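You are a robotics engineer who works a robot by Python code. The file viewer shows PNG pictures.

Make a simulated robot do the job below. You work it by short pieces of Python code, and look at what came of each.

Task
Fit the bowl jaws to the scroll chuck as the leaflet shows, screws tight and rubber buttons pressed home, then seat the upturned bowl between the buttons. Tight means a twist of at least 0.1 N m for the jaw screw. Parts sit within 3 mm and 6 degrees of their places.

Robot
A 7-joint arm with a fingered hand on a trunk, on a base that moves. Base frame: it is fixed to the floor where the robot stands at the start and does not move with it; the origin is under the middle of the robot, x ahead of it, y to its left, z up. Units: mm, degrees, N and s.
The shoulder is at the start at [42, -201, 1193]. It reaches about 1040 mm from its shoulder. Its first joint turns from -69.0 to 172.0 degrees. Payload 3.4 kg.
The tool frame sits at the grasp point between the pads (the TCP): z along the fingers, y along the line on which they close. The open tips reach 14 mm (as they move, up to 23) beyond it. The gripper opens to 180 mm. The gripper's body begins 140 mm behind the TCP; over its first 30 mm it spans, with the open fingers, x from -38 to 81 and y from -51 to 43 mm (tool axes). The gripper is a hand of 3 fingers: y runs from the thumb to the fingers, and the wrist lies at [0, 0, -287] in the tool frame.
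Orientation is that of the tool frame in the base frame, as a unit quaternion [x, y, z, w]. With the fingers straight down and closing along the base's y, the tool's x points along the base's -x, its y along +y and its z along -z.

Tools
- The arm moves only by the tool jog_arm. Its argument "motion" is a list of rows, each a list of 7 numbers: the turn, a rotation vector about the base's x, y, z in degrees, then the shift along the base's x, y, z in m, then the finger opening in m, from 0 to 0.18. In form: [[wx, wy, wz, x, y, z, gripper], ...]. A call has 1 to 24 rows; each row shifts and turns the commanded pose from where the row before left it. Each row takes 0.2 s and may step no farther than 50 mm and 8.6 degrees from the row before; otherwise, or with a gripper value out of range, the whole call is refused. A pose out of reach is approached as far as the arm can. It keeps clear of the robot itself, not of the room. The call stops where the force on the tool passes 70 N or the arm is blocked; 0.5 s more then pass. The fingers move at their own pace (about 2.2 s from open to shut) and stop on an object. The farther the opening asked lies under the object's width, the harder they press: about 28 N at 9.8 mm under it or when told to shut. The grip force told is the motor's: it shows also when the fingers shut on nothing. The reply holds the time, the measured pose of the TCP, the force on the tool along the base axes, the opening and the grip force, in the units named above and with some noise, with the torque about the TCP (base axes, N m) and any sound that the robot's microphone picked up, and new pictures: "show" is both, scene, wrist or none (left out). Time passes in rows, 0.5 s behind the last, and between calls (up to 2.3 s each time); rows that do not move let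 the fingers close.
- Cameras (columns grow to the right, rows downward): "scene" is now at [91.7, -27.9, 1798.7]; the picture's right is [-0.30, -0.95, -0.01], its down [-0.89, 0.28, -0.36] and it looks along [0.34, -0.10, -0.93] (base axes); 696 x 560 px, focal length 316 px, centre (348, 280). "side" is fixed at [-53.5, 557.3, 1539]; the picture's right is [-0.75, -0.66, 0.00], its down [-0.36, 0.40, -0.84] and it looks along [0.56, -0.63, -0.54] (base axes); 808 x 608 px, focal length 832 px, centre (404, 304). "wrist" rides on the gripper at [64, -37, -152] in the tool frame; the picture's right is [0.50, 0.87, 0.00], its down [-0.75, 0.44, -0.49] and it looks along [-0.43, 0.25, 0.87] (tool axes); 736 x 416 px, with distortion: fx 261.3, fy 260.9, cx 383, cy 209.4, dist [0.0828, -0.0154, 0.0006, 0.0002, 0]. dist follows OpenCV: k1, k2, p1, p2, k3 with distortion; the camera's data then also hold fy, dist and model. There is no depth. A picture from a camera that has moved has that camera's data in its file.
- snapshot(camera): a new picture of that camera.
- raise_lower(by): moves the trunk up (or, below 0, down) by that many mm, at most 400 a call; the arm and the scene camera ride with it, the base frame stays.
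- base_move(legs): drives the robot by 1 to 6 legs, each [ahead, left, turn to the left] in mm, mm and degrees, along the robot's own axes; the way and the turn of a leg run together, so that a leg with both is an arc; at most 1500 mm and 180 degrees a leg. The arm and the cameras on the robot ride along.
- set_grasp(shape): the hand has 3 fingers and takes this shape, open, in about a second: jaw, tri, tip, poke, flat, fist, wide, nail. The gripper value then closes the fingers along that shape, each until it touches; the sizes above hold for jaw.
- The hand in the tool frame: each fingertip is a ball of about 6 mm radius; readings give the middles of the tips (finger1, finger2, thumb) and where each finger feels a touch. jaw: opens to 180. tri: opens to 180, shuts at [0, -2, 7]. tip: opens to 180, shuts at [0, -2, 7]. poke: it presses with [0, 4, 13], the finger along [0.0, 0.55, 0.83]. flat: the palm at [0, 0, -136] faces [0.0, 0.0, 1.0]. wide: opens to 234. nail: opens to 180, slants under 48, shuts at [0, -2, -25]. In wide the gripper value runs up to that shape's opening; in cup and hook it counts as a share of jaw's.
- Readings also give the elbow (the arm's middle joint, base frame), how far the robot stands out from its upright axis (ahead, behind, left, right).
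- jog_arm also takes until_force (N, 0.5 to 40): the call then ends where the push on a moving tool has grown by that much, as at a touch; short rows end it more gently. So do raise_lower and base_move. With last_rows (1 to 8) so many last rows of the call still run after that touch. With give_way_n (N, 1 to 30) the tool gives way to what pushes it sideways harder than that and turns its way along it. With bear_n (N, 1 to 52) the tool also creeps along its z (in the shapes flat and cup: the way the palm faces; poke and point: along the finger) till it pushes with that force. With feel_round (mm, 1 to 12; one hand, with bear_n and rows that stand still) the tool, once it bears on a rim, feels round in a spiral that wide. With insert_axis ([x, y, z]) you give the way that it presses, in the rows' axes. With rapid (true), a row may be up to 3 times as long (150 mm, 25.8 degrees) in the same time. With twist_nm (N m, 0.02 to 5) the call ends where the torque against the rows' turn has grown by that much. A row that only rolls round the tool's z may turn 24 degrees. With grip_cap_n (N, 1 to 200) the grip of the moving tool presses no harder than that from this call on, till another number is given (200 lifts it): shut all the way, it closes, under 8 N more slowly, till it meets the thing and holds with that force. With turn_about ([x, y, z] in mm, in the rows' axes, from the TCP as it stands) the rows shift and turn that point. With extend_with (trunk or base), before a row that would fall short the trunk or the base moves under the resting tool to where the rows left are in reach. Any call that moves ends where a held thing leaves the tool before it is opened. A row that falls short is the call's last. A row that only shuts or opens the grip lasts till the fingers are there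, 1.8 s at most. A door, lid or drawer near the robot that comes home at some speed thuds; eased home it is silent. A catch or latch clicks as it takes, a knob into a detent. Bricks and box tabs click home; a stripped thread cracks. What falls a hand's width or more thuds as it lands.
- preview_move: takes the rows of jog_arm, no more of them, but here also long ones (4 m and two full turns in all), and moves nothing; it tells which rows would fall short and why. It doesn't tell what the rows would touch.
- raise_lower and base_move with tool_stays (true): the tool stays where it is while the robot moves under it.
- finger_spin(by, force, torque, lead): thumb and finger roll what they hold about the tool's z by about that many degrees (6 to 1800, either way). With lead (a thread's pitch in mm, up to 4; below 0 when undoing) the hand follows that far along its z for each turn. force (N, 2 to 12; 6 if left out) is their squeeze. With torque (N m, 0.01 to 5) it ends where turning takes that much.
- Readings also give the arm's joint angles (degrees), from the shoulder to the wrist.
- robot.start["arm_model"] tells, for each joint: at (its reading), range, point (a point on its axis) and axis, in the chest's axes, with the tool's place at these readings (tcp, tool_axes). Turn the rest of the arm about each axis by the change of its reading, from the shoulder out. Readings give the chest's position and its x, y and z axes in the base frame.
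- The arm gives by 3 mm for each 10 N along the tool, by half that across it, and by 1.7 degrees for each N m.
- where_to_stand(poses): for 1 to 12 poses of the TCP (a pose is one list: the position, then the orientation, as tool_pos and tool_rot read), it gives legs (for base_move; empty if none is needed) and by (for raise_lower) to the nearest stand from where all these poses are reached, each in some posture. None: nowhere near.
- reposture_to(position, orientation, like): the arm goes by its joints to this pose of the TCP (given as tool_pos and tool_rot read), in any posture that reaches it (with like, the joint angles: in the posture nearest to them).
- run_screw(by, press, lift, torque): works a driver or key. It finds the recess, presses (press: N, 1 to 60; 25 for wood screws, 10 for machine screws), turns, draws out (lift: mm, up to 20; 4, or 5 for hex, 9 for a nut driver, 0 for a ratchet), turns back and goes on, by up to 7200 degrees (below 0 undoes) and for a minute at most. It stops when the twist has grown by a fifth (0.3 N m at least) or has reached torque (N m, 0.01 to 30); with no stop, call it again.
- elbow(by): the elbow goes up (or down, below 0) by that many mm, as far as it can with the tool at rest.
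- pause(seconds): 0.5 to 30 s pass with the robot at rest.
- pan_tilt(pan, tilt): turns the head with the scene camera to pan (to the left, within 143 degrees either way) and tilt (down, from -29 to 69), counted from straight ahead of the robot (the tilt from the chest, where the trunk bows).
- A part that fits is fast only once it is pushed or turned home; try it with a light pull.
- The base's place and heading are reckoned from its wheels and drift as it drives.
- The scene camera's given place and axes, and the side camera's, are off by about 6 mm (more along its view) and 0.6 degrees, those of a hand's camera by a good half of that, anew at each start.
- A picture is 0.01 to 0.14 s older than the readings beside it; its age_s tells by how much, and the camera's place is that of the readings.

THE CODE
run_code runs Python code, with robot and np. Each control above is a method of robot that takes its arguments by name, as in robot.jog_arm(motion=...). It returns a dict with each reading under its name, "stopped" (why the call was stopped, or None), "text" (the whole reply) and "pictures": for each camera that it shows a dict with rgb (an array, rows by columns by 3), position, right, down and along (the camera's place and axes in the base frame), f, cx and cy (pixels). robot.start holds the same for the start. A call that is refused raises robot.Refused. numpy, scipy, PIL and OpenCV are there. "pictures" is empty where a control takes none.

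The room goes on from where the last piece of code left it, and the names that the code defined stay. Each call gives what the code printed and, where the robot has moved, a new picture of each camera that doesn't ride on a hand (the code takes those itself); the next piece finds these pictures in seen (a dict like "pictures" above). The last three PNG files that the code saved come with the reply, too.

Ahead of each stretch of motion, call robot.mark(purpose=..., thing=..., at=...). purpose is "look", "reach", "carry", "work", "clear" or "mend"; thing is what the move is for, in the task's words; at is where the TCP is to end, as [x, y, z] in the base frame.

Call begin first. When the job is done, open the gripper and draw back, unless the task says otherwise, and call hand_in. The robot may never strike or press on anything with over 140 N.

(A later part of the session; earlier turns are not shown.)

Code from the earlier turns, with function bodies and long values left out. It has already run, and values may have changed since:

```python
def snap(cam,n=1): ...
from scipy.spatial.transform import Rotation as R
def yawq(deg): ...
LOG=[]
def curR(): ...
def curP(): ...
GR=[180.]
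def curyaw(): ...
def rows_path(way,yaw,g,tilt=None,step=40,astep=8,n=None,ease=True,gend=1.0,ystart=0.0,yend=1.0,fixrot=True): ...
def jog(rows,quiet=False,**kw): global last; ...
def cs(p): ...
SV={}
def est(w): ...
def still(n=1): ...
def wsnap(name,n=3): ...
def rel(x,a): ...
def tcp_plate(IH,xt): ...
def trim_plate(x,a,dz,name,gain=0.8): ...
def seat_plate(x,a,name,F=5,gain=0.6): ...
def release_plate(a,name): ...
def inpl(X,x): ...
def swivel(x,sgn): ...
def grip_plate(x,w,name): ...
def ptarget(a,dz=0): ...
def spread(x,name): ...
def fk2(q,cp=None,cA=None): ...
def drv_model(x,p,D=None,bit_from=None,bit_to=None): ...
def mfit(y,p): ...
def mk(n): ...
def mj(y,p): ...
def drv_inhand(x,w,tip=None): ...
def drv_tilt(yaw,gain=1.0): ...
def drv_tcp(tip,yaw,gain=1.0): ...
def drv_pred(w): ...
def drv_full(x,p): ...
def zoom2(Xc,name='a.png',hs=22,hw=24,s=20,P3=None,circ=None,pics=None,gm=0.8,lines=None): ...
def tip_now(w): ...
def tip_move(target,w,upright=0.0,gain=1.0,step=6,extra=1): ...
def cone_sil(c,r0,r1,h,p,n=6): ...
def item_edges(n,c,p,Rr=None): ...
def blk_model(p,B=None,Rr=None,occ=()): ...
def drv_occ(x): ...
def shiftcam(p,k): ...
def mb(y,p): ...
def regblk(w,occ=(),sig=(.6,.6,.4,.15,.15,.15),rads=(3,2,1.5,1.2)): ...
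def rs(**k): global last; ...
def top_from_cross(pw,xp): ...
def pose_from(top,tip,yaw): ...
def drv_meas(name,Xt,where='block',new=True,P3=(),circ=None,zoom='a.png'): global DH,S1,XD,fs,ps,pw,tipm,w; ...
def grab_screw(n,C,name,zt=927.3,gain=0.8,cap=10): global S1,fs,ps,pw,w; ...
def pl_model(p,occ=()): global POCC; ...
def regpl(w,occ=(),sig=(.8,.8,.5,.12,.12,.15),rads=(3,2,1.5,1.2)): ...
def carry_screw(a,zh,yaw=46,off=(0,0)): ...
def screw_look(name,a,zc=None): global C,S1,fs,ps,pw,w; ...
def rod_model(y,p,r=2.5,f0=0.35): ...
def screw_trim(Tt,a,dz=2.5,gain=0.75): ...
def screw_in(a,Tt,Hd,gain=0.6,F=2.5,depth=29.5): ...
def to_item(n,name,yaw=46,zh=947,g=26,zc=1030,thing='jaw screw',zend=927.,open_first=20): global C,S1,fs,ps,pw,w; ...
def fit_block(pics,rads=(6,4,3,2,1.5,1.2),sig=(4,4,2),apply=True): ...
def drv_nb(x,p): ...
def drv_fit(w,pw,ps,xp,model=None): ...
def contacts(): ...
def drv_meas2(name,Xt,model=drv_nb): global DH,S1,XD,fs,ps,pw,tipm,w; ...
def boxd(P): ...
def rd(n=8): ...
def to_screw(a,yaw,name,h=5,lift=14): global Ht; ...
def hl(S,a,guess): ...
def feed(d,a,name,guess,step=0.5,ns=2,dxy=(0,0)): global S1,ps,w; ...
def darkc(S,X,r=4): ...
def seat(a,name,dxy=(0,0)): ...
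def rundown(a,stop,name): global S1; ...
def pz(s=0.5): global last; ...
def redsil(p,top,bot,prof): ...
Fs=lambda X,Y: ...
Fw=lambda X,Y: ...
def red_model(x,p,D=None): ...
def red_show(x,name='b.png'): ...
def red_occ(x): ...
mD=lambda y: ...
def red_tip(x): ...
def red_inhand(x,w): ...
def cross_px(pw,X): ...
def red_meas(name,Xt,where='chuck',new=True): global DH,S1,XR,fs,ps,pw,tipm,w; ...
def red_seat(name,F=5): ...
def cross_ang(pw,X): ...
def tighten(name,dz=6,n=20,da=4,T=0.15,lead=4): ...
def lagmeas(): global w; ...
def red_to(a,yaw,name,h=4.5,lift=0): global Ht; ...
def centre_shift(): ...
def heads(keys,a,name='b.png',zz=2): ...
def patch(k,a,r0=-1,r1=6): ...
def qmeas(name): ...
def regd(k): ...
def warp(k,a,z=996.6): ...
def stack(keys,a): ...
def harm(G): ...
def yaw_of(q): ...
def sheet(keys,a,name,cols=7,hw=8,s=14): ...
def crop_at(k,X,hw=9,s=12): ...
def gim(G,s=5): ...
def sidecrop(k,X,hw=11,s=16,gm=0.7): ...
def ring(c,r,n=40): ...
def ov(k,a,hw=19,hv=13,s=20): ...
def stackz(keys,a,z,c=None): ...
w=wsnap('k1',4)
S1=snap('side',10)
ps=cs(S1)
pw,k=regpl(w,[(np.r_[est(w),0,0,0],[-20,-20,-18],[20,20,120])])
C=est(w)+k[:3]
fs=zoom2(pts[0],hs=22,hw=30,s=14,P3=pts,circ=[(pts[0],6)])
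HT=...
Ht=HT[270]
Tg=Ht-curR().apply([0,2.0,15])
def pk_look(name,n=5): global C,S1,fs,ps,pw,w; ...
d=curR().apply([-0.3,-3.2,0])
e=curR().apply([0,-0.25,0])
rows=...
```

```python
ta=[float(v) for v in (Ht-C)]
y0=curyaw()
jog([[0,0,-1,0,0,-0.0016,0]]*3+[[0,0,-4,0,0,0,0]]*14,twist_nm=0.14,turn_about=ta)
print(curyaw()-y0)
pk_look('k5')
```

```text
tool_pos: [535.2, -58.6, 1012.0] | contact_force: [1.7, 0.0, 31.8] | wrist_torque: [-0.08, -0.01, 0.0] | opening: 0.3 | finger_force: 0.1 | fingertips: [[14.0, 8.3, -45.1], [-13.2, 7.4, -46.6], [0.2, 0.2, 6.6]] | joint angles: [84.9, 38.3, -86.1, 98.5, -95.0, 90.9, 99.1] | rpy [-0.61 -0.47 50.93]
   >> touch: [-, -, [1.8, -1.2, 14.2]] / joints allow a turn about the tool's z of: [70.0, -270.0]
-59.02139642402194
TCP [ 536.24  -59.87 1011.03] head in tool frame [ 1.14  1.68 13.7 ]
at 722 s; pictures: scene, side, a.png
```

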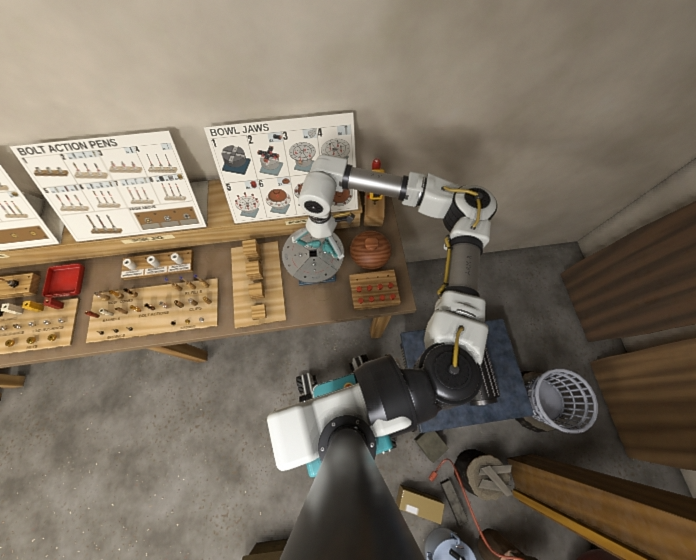

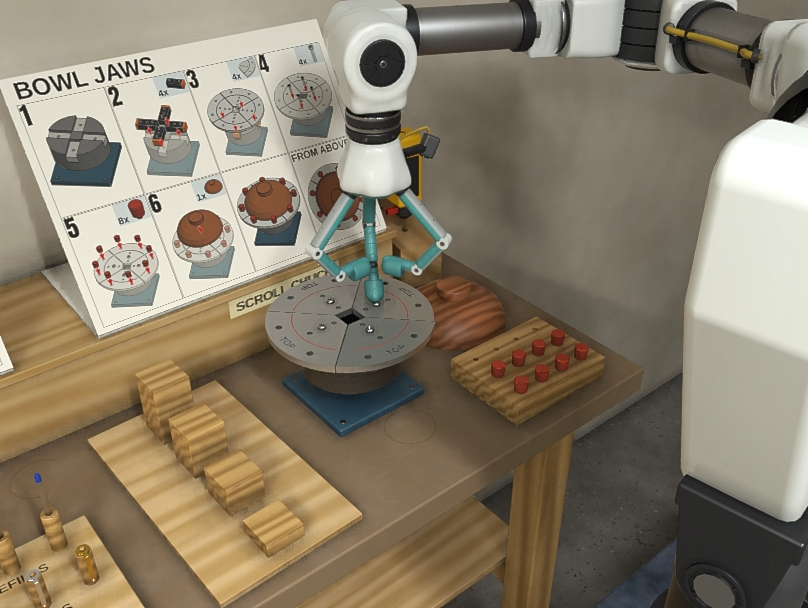

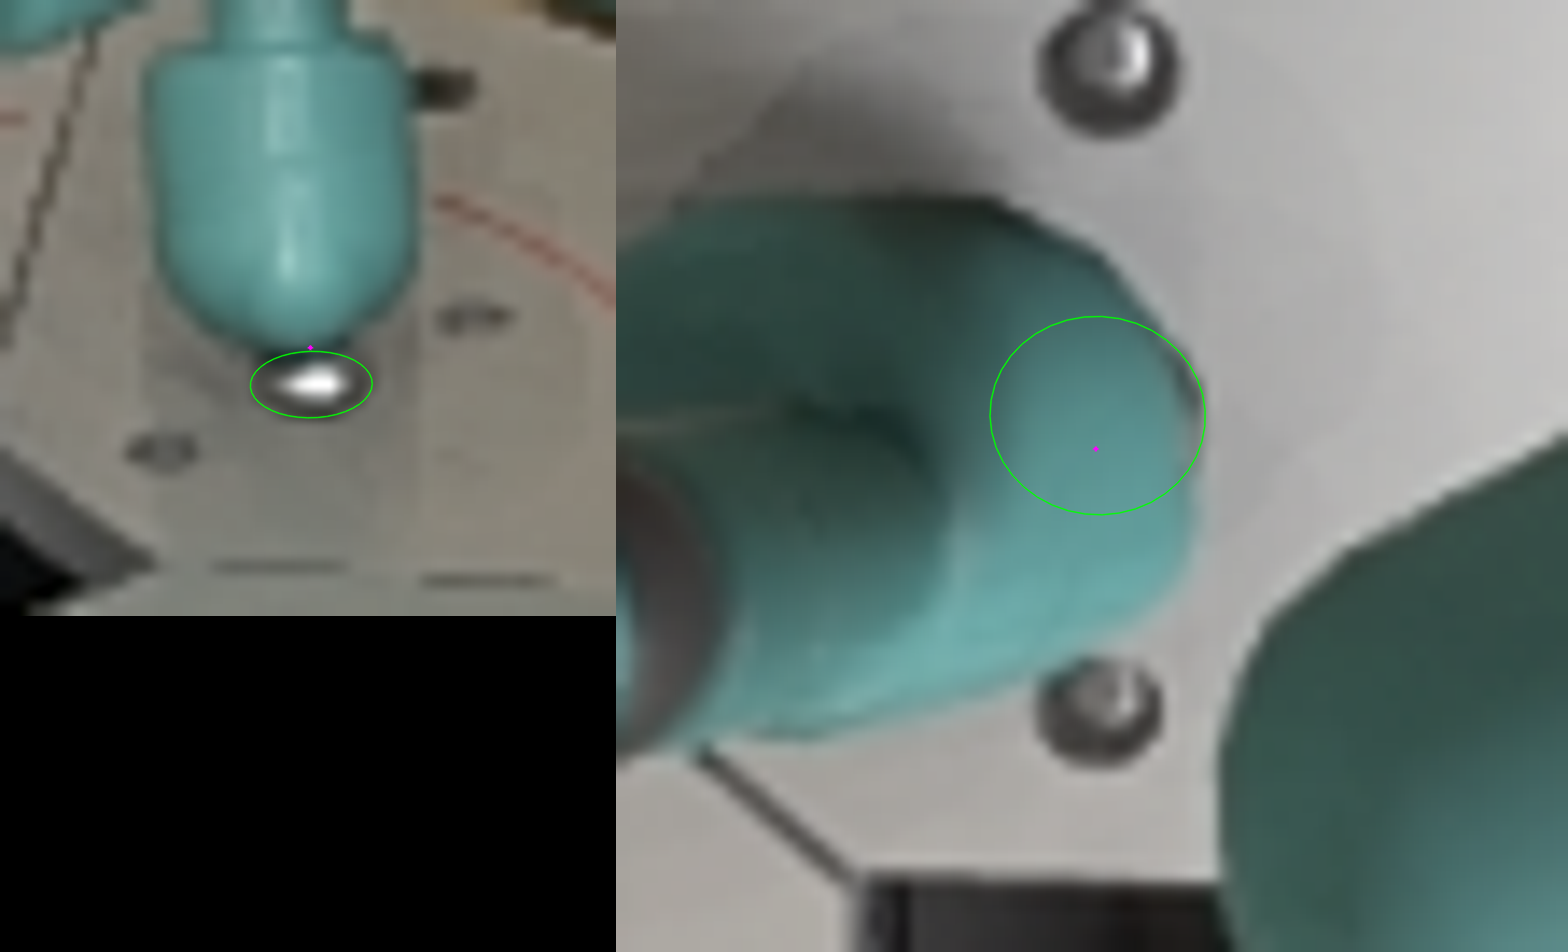

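```python
robot.mark(purpose='reach',thing='jaw screw (right), three fingertips on its rim',at=[534.4,-59.7,1011.])
P0=curP().copy()
rows=[[0,0,0,0,0,0.012,0]]+[[0,0,0,0,0,0.008,0]]+rows_path([[534.4,-59.7,1030]],130,0,step=20,astep=8.4)
jog(rows,quiet=True)
last=robot.set_grasp(shape='tip'); LOG.append({k:v for k,v in last.items() if k!='pictures'}); print(last['tool_pos'],last['opening'],last['fingertips'])
GR[0]=2; g=0.002
d=np.array([534.4,-59.7,1022])-curP()
jog([[0,0,0,0,0,0,g]]+[[0,0,0,*map(float,d/2000),g]]*2+still(2),grip_cap_n=12)
pk_look('k6')
```

```text
[532.2, -62.9, 1033.0] 178.6 [[81.2, 47.2, 6.6], [-81.5, 49.0, 7.4], [0.2, -94.0, 8.4]]
tool_pos: [534.6, -58.2, 1021.6] | contact_force: [-0.5, -0.4, -0.4] | wrist_torque: [0.01, 0.0, 0.03] | opening: 0.0 | finger_force: 0.0 | fingertips: [[7.3, 3.7, 7.1], [-9.8, 5.3, 7.9], [-0.1, -4.4, 8.3]] | joint angles: [87.3, 37.9, -87.1, 98.4, -92.7, 91.8, 20.7] | rpy [  0.47   0.35 129.69]
   >> mean force: [-0.01, 0.33, -0.01] / joints allow a turn about the tool's z of: [150.0, -190.0]
TCP [ 535.44  -58.23 1021.82] head in tool frame [ 0.32  1.54 24.53]
at 733 s; pictures: scene, side, a.png
```

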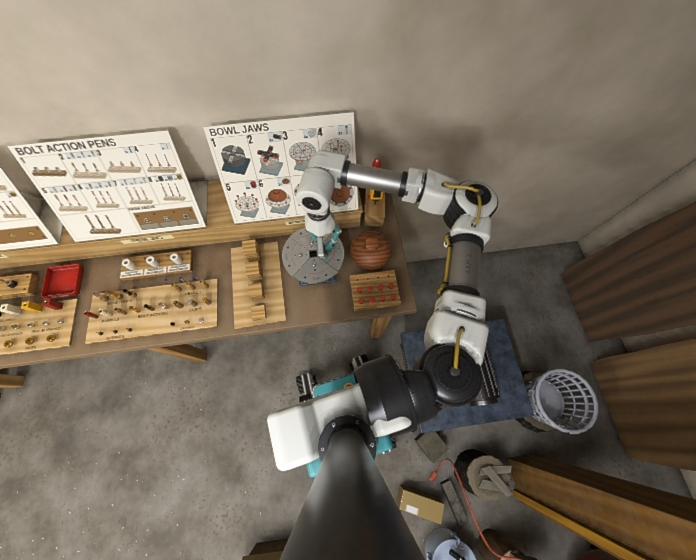

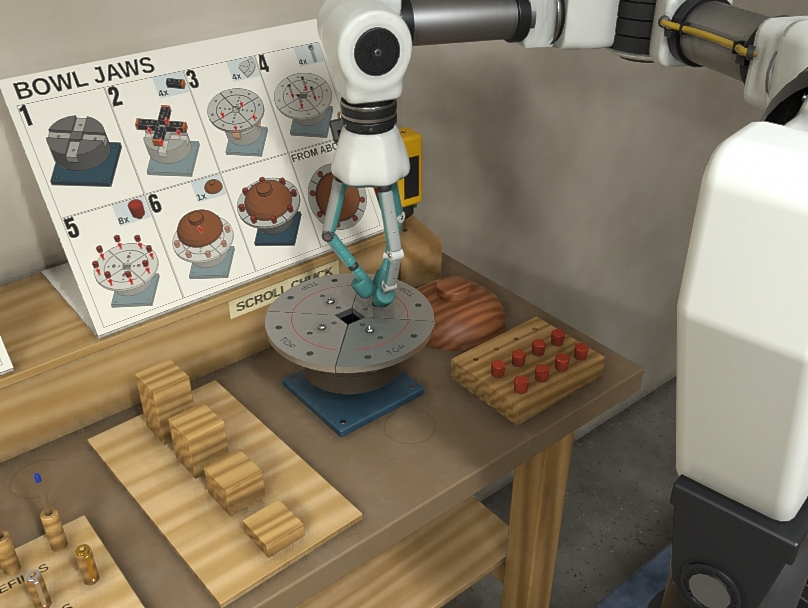

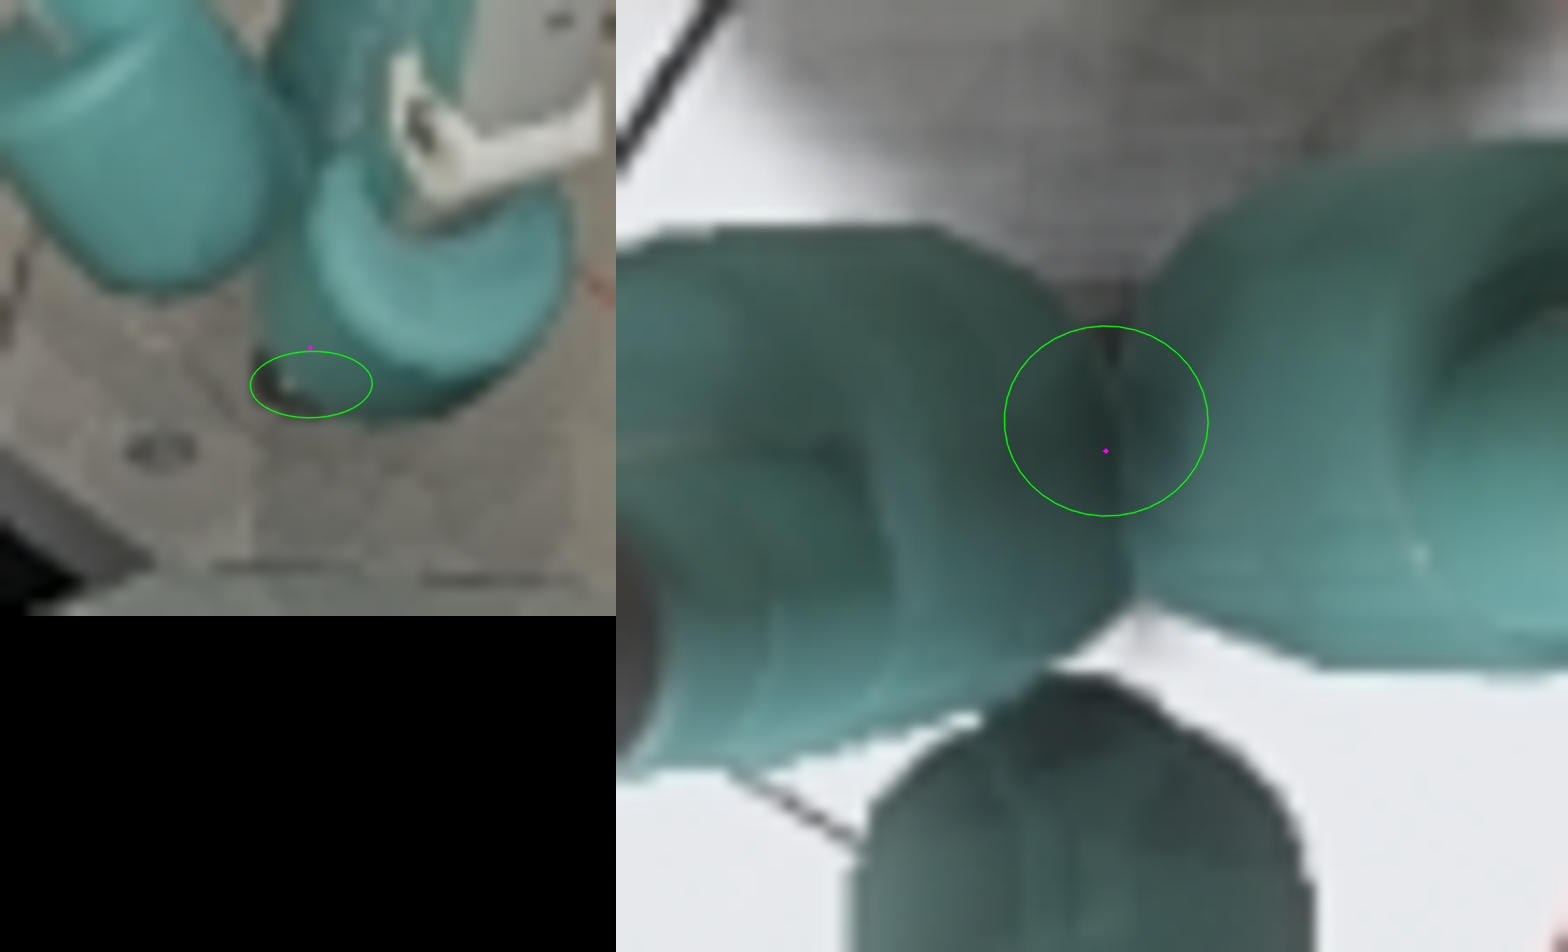

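```python
last=robot.set_grasp(shape='jaw'); LOG.append({k:v for k,v in last.items() if k!='pictures'}); print(last['tool_pos'],last['opening'],last['contact_force'])
GR[0]=2; g=0.002
jog([[0,0,0,0,0,0,g]]+[[0,0,0,-0.0005,-0.0007,-0.003,g]]*2+still(2),grip_cap_n=12)
pk_look('k7')
```

```text
[534.6, -58.2, 1021.7] 179.2 [-0.1, -0.1, -0.7]
tool_pos: [534.8, -60.4, 1015.9] | contact_force: [-0.5, 0.2, -0.4] | wrist_torque: [0.02, -0.01, -0.02] | opening: 0.0 | finger_force: 1.8 | fingertips: [[6.0, 4.3, 7.9], [-6.7, 3.7, 8.0], [-0.4, -4.1, 7.7]] | joint angles: [86.9, 38.3, -87.3, 98.7, -93.1, 91.4, 20.6] | rpy [  0.47   0.35 129.69]
   >> mean force: [0.06, -0.23, 0.07] / joints allow a turn about the tool's z of: [150.0, -190.0]
TCP [ 534.57  -60.66 1016.06] head in tool frame [-0.96 -0.63 18.75]
at 740 s; pictures: scene, side, a.png
```

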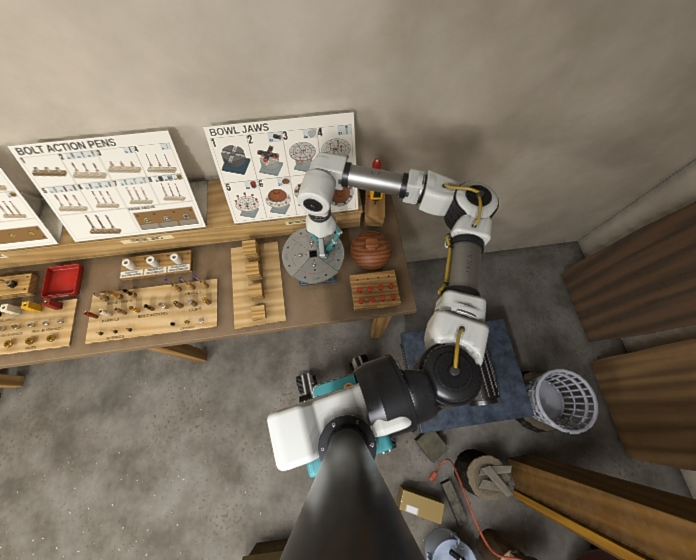

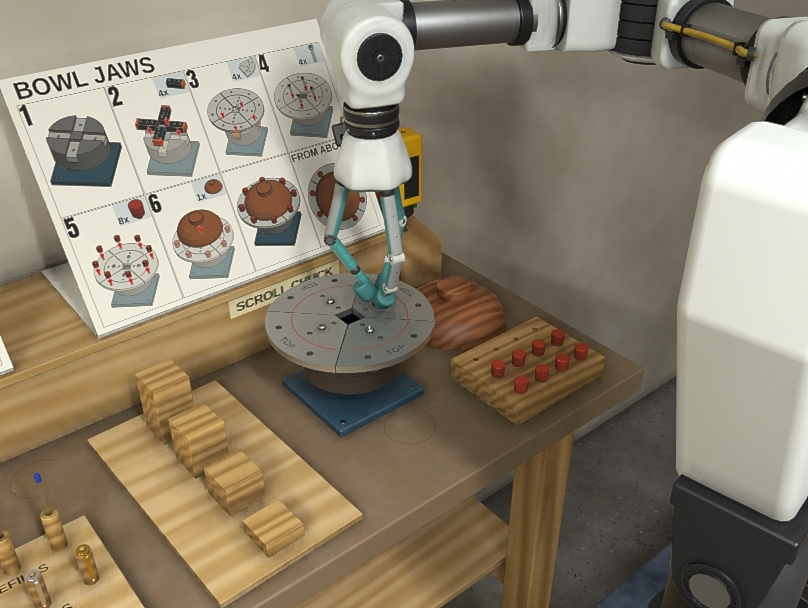

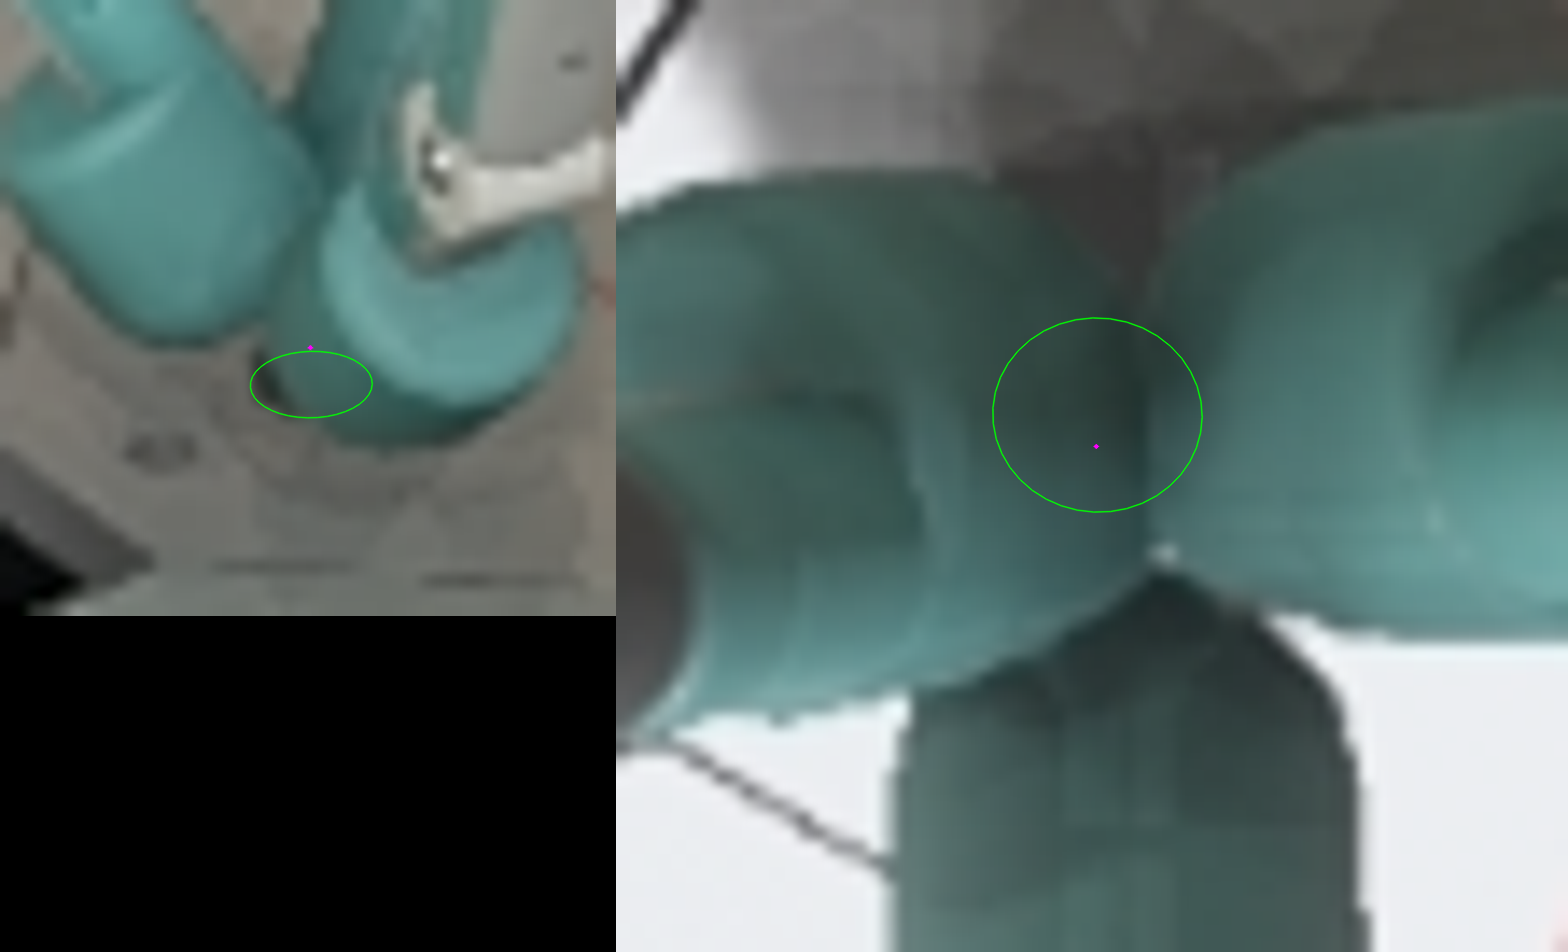

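```python
d=curR().apply([-0.5,-1.8,0])
robot.mark(purpose='work',thing='jaw screw (right): tighten with the fingertips',at=[float(v) for v in curP()+d-[0,0,6]])
jog([[-0.2,-0.15,0,d[0]/2000,d[1]/2000,-0.0015,g]]*2+[[0,0,0,0,0,-0.002,g]]*6+still(2))
pk_look('k8')
```

```text
tool_pos: [535.9, -59.0, 1010.6] | contact_force: [-0.8, -1.2, 18.3] | wrist_torque: [-0.07, -0.01, -0.02] | opening: 0.0 | finger_force: 12.0 | fingertips: [[4.8, 4.6, 7.2], [-4.9, 4.8, 6.9], [0.3, -2.3, 6.3]] | joint angles: [86.5, 37.6, -87.7, 98.2, -94.2, 91.1, 20.9] | rpy [  0.33   0.91 129.69]
   >> mean force: [-0.21, -1.83, 18.72] / joints allow a turn about the tool's z of: [150.0, -190.0]
TCP [ 535.31  -58.43 1010.77] head in tool frame [ 0.18  1.43 13.49]
at 742 s; pictures: scene, side, a.png
```

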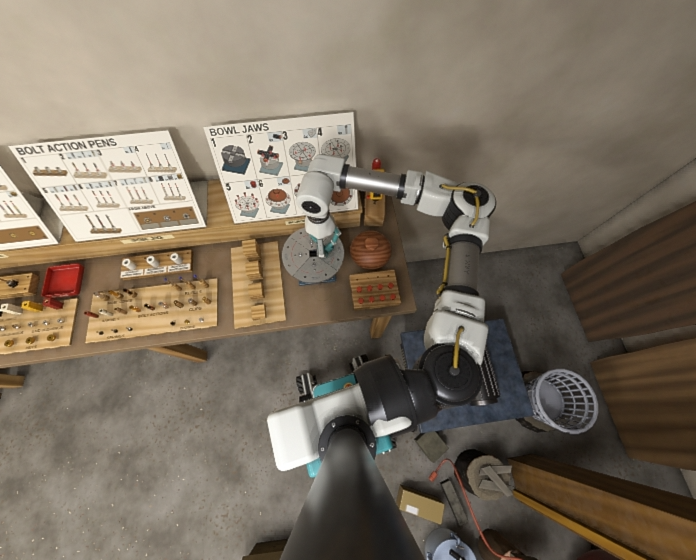

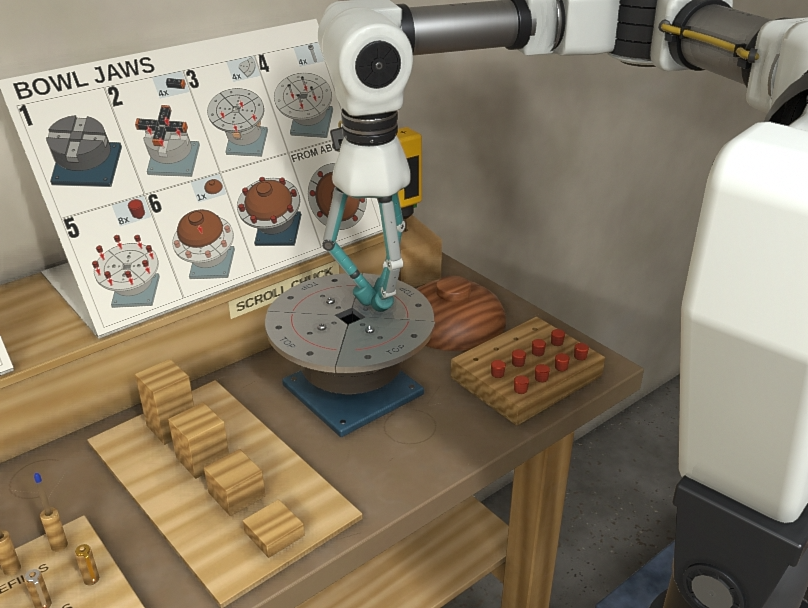

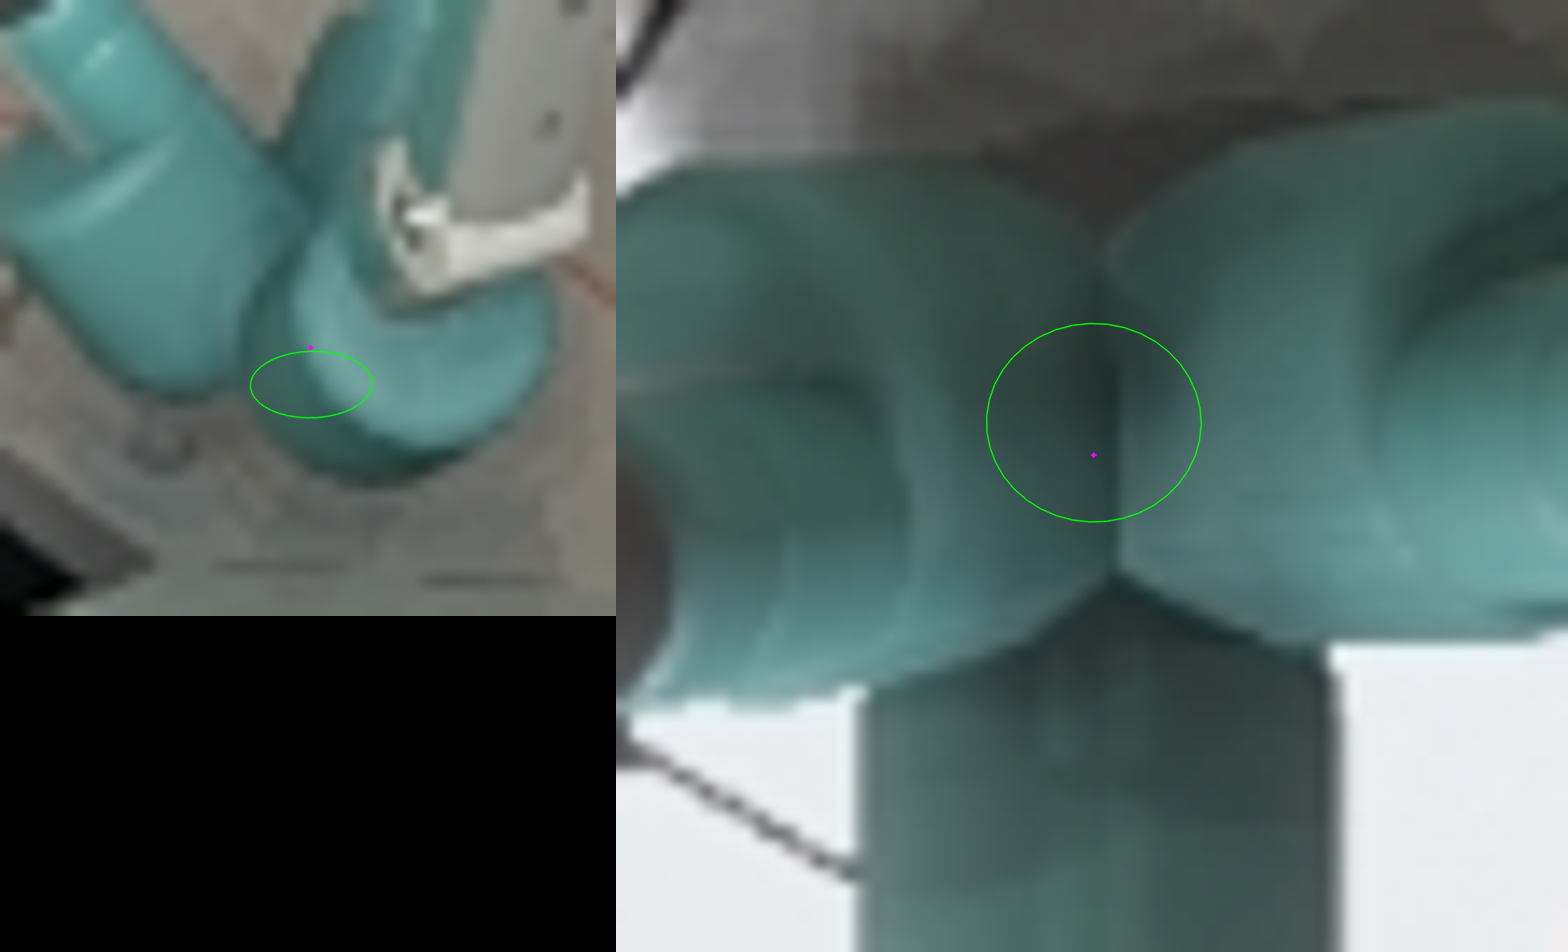

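```python
ta=[float(v) for v in (Ht-C)]
y0=curyaw()
jog([[0,0,-1,0,0,-0.0024,g]]*3+[[0,0,-5,0,0,0,g]]*14,twist_nm=0.14,turn_about=ta)
print(curyaw()-y0)
pk_look('k9')
```

```text
tool_pos: [537.6, -57.8, 1009.5] | contact_force: [3.2, 0.2, 30.4] | wrist_torque: [-0.09, -0.01, -0.02] | opening: 0.8 | finger_force: 11.6 | fingertips: [[5.8, 1.5, 4.9], [-2.3, 6.2, 5.5], [0.5, -0.8, 5.2]] | joint angles: [83.8, 37.4, -85.1, 96.6, -94.9, 92.2, 91.9] | rpy [ 0.28  0.76 57.13]
   >> joints allow a turn about the tool's z of: [80.0, -260.0]
-72.56057853555869
TCP [ 538.98  -58.09 1009.1 ] head in tool frame [ 3.68  2.92 11.86]
at 746 s; pictures: scene, side, a.png
```

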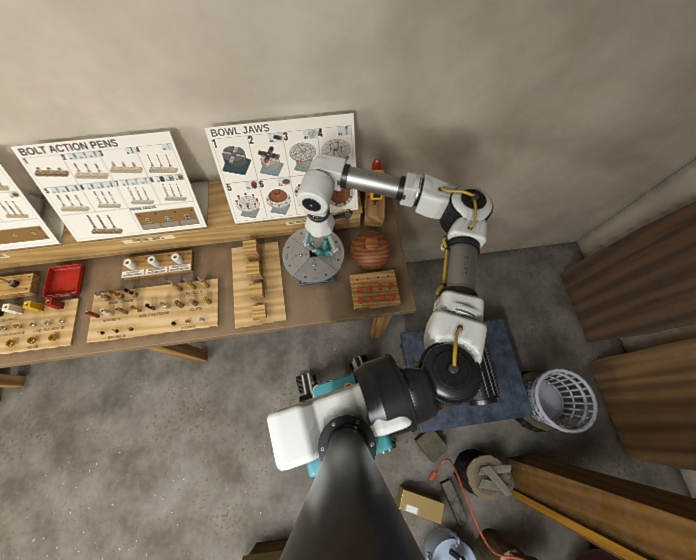

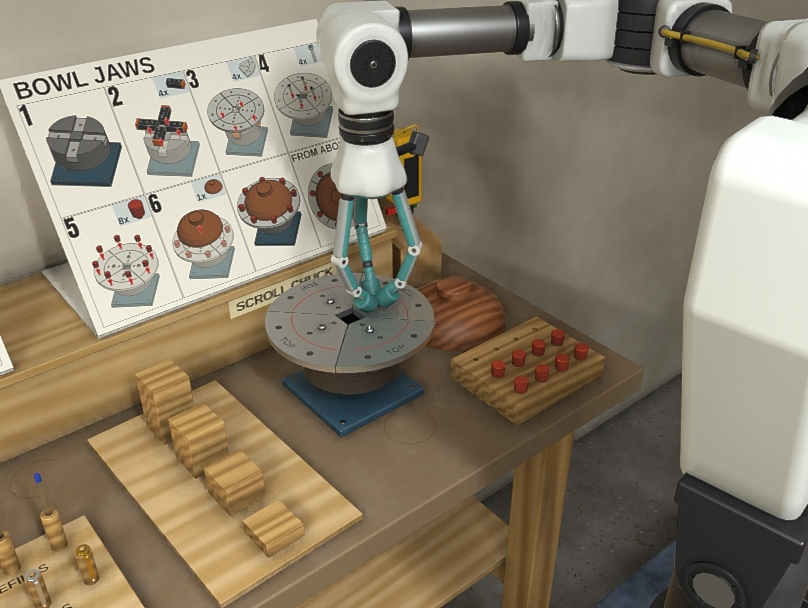

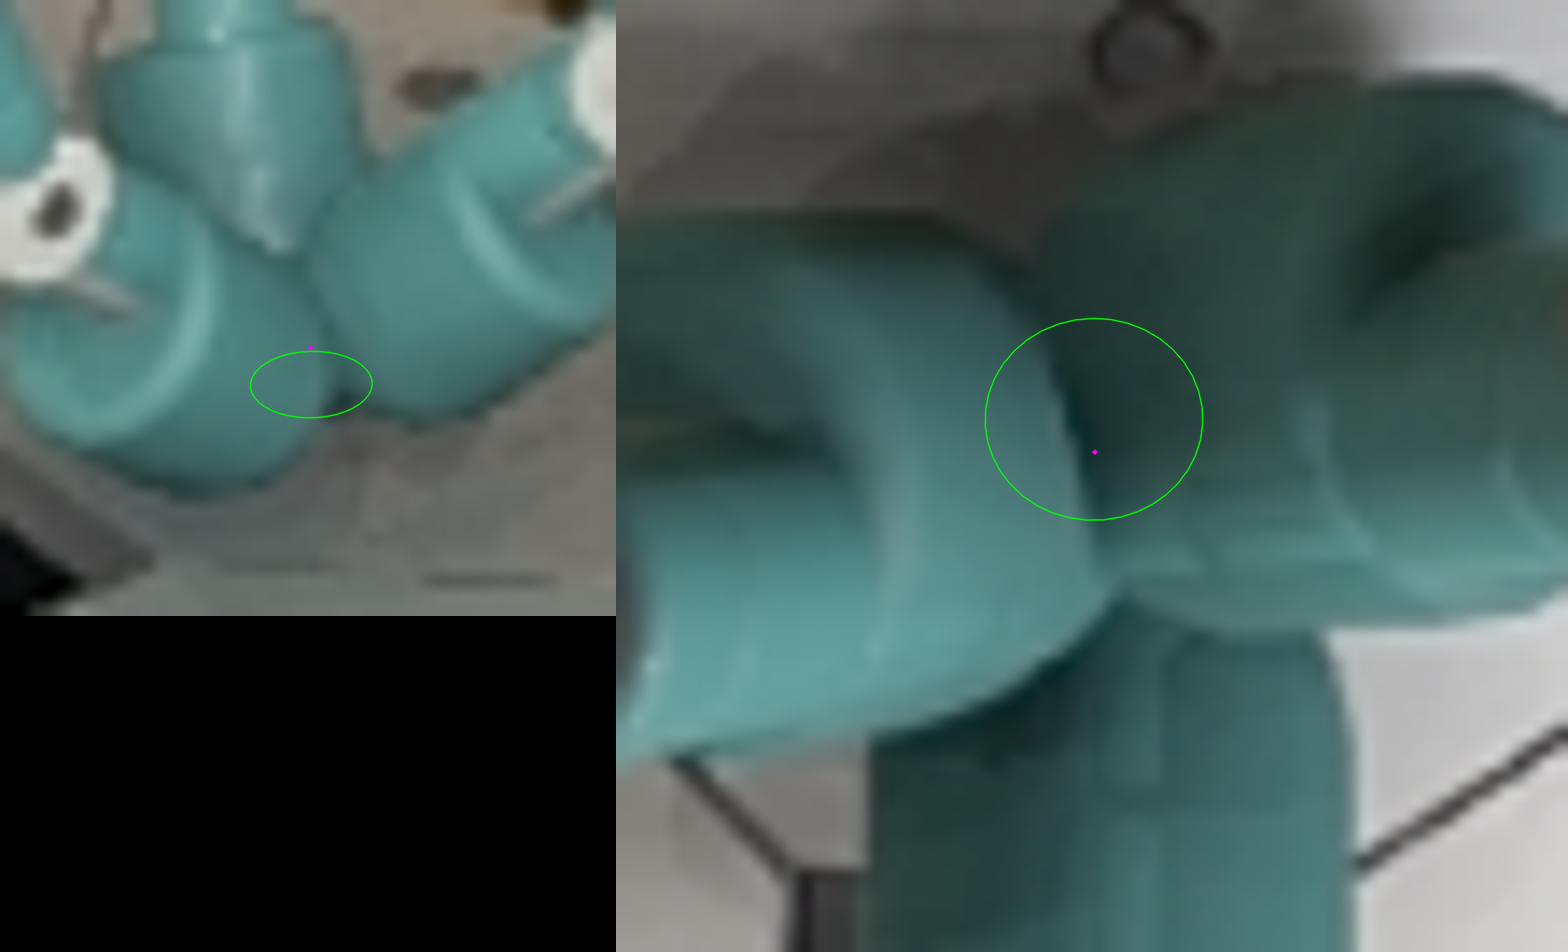

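```python
def thumb_pose(a,yaw,r=6.8,h=5.7,ball=(0,-26.5,7.3),tl=-5):
    Rt=yawq(yaw)*R.from_euler('x',tl,degrees=True); az=np.radians(yaw+270)
    B=HT[a]+np.array([r*np.cos(az),r*np.sin(az),h]); return B-Rt.apply(ball),Rt*yawq(yaw).inv()
Ht=HT[0]; Tg,Tl=thumb_pose(0,0,h=11)
robot.mark(purpose='reach',thing='jaw screw (far), thumb on its rim',at=[float(v) for v in Tg])
P0=curP().copy()
jog([[0,0,0,0,0,0.012,g]]*2,quiet=True,grip_cap_n=200)
g=0.040
jog(rows_path([curP()+[10,10,2],Tg+[0,0,3],Tg],0,40,tilt=Tl,step=12,astep=8,gend=0.5)+[[0,0,0,0,0,0,g]]*3)
def th_look(name,n=5,r=True):
    global w,S1,ps,pw,C,fs,B
    w=wsnap(name,n); S1=snap('side',10); SV[name]=S1; ps=cs(S1); pw,k=regpl(w,[(np.r_[est(w),0,0,0],[-42,-42,-18],[42,42,120])]); C=est(w)+k[:3]
    B=C+curR().apply(last['fingertips'][2]); d=B-Ht
    print('TCP',C,'ball-head',d,'r',round(np.hypot(*d[:2]),2),'az',round(np.degrees(np.arctan2(d[1],d[0])),1),'view',k)
    fs=zoom2(Ht+[0,0,3],hs=20,hw=30,s=14,P3=[Ht,B],circ=[(B,6)],lines=[ring(Ht-[0,0,3.8],5.3)])
th_look('m1')
```

```text
tool_pos: [581.7, -6.7, 1015.9] | contact_force: [-0.5, 0.1, -0.8] | wrist_torque: [-0.02, -0.01, -0.04] | opening: 38.9 | finger_force: 0.1 | fingertips: [[22.7, 13.8, 6.8], [-22.9, 13.0, 7.8], [0.1, -25.5, 6.6]] | joint angles: [82.2, 31.4, -81.3, 88.0, -94.8, 90.1, 145.7] | rpy [ 4.81 -0.23 -0.01]
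   >> mean force: [0.06, -0.16, -0.23] / joints allow a turn about the tool's z of: [20.0, -310.0]
TCP [ 582.15   -8.39 1016.81] ball-head [ 1.58 -6.2  10.69] r 6.39 az -75.7 view [ 0.21 -1.67  0.58  0.27  0.01  0.11]
at 750 s; pictures: scene, side, a.png
```

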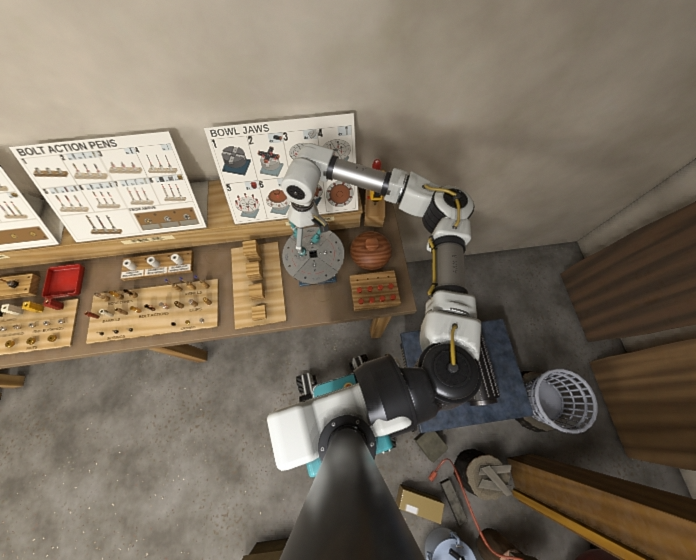

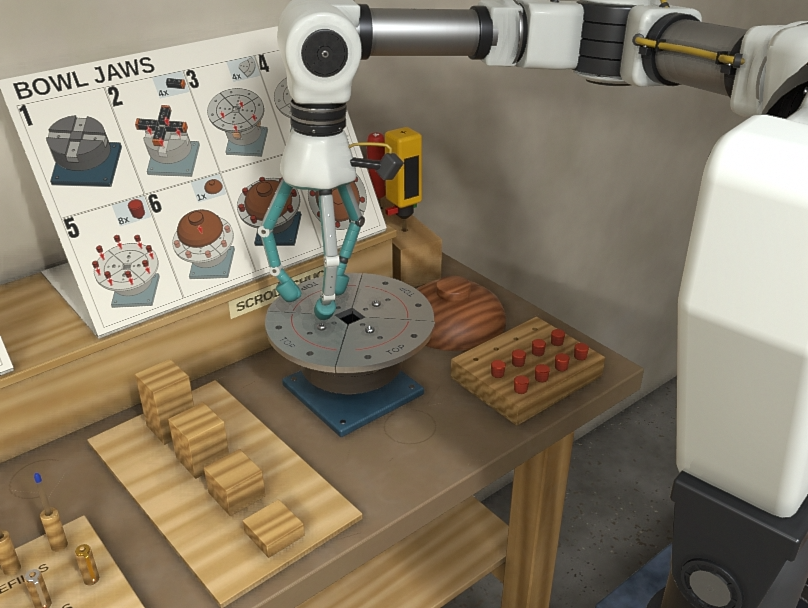

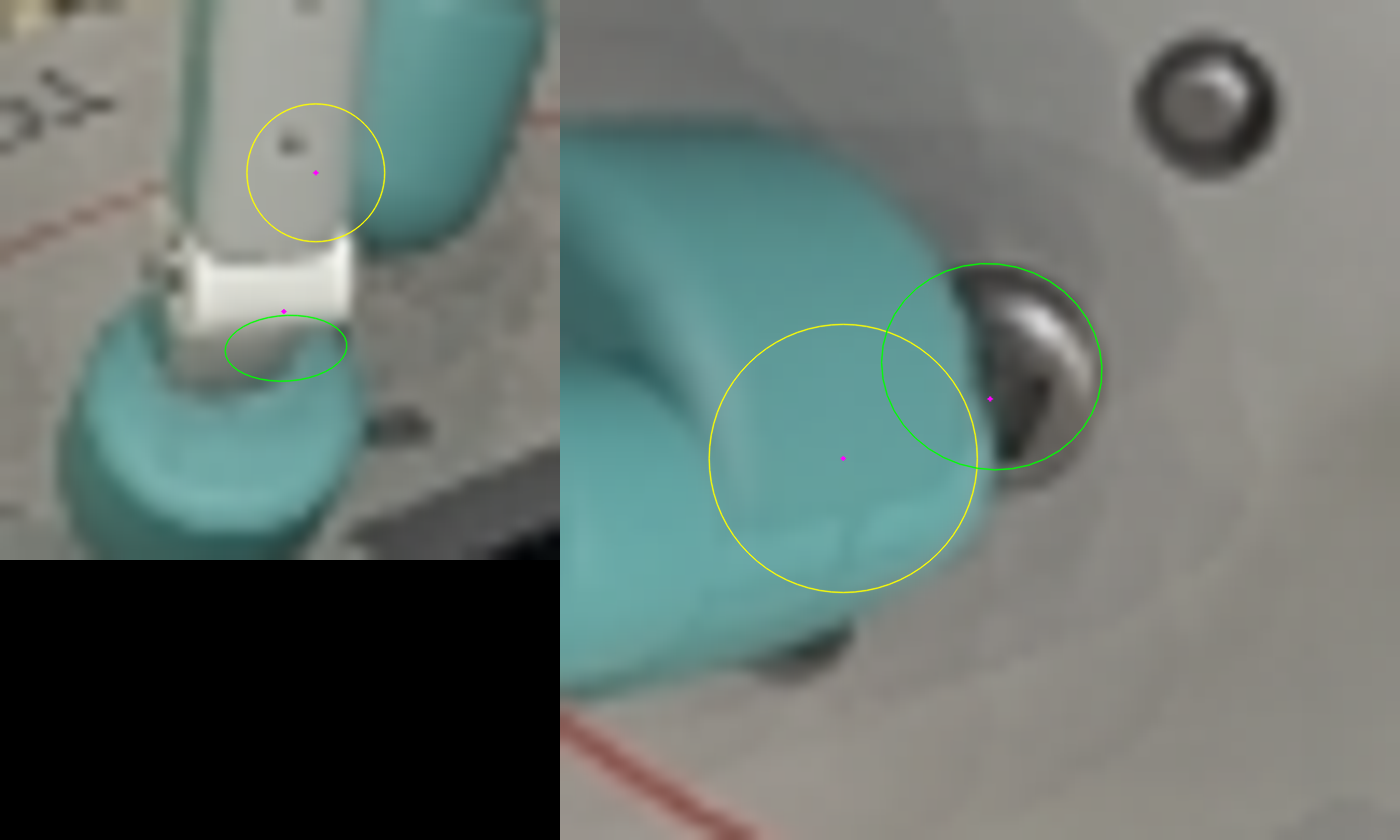

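```python
robot.mark(purpose='work',thing='jaw screw (far): tighten by rubbing its rim',at=[float(v) for v in curP()+[-5,1,-6]])
jog([[0,0,0,-0.0003,0.0006,-0.002,g]]*2+[[0,0,0,0,-0.0001,-0.0025,g]]*6+still(2))
th_look('m2')
```

```text
tool_pos: [579.8, -7.6, 1011.0] | contact_force: [-1.4, -1.6, 24.0] | wrist_torque: [-0.63, 0.0, -0.05] | opening: 39.5 | finger_force: 0.1 | fingertips: [[22.7, 13.8, 6.8], [-22.9, 13.0, 7.8], [-0.7, -24.7, 7.0]] | joint angles: [82.8, 30.7, -82.8, 87.2, -95.0, 89.5, 145.9] | rpy [ 4.01 -0.46 -0.02]
   >> mean force: [-2.08, -3.15, 22.47] / touch: [-, -, [0.0, -25.0, 11.5]] / joints allow a turn about the tool's z of: [30.0, -310.0]
TCP [ 581.58   -8.23 1011.13] ball-head [ 1.84 -5.33  5.02] r 5.63 az -71.0 view [ 1.47 -0.75  0.08  0.27  0.02  0.13]
at 752 s; pictures: scene, side, a.png
```

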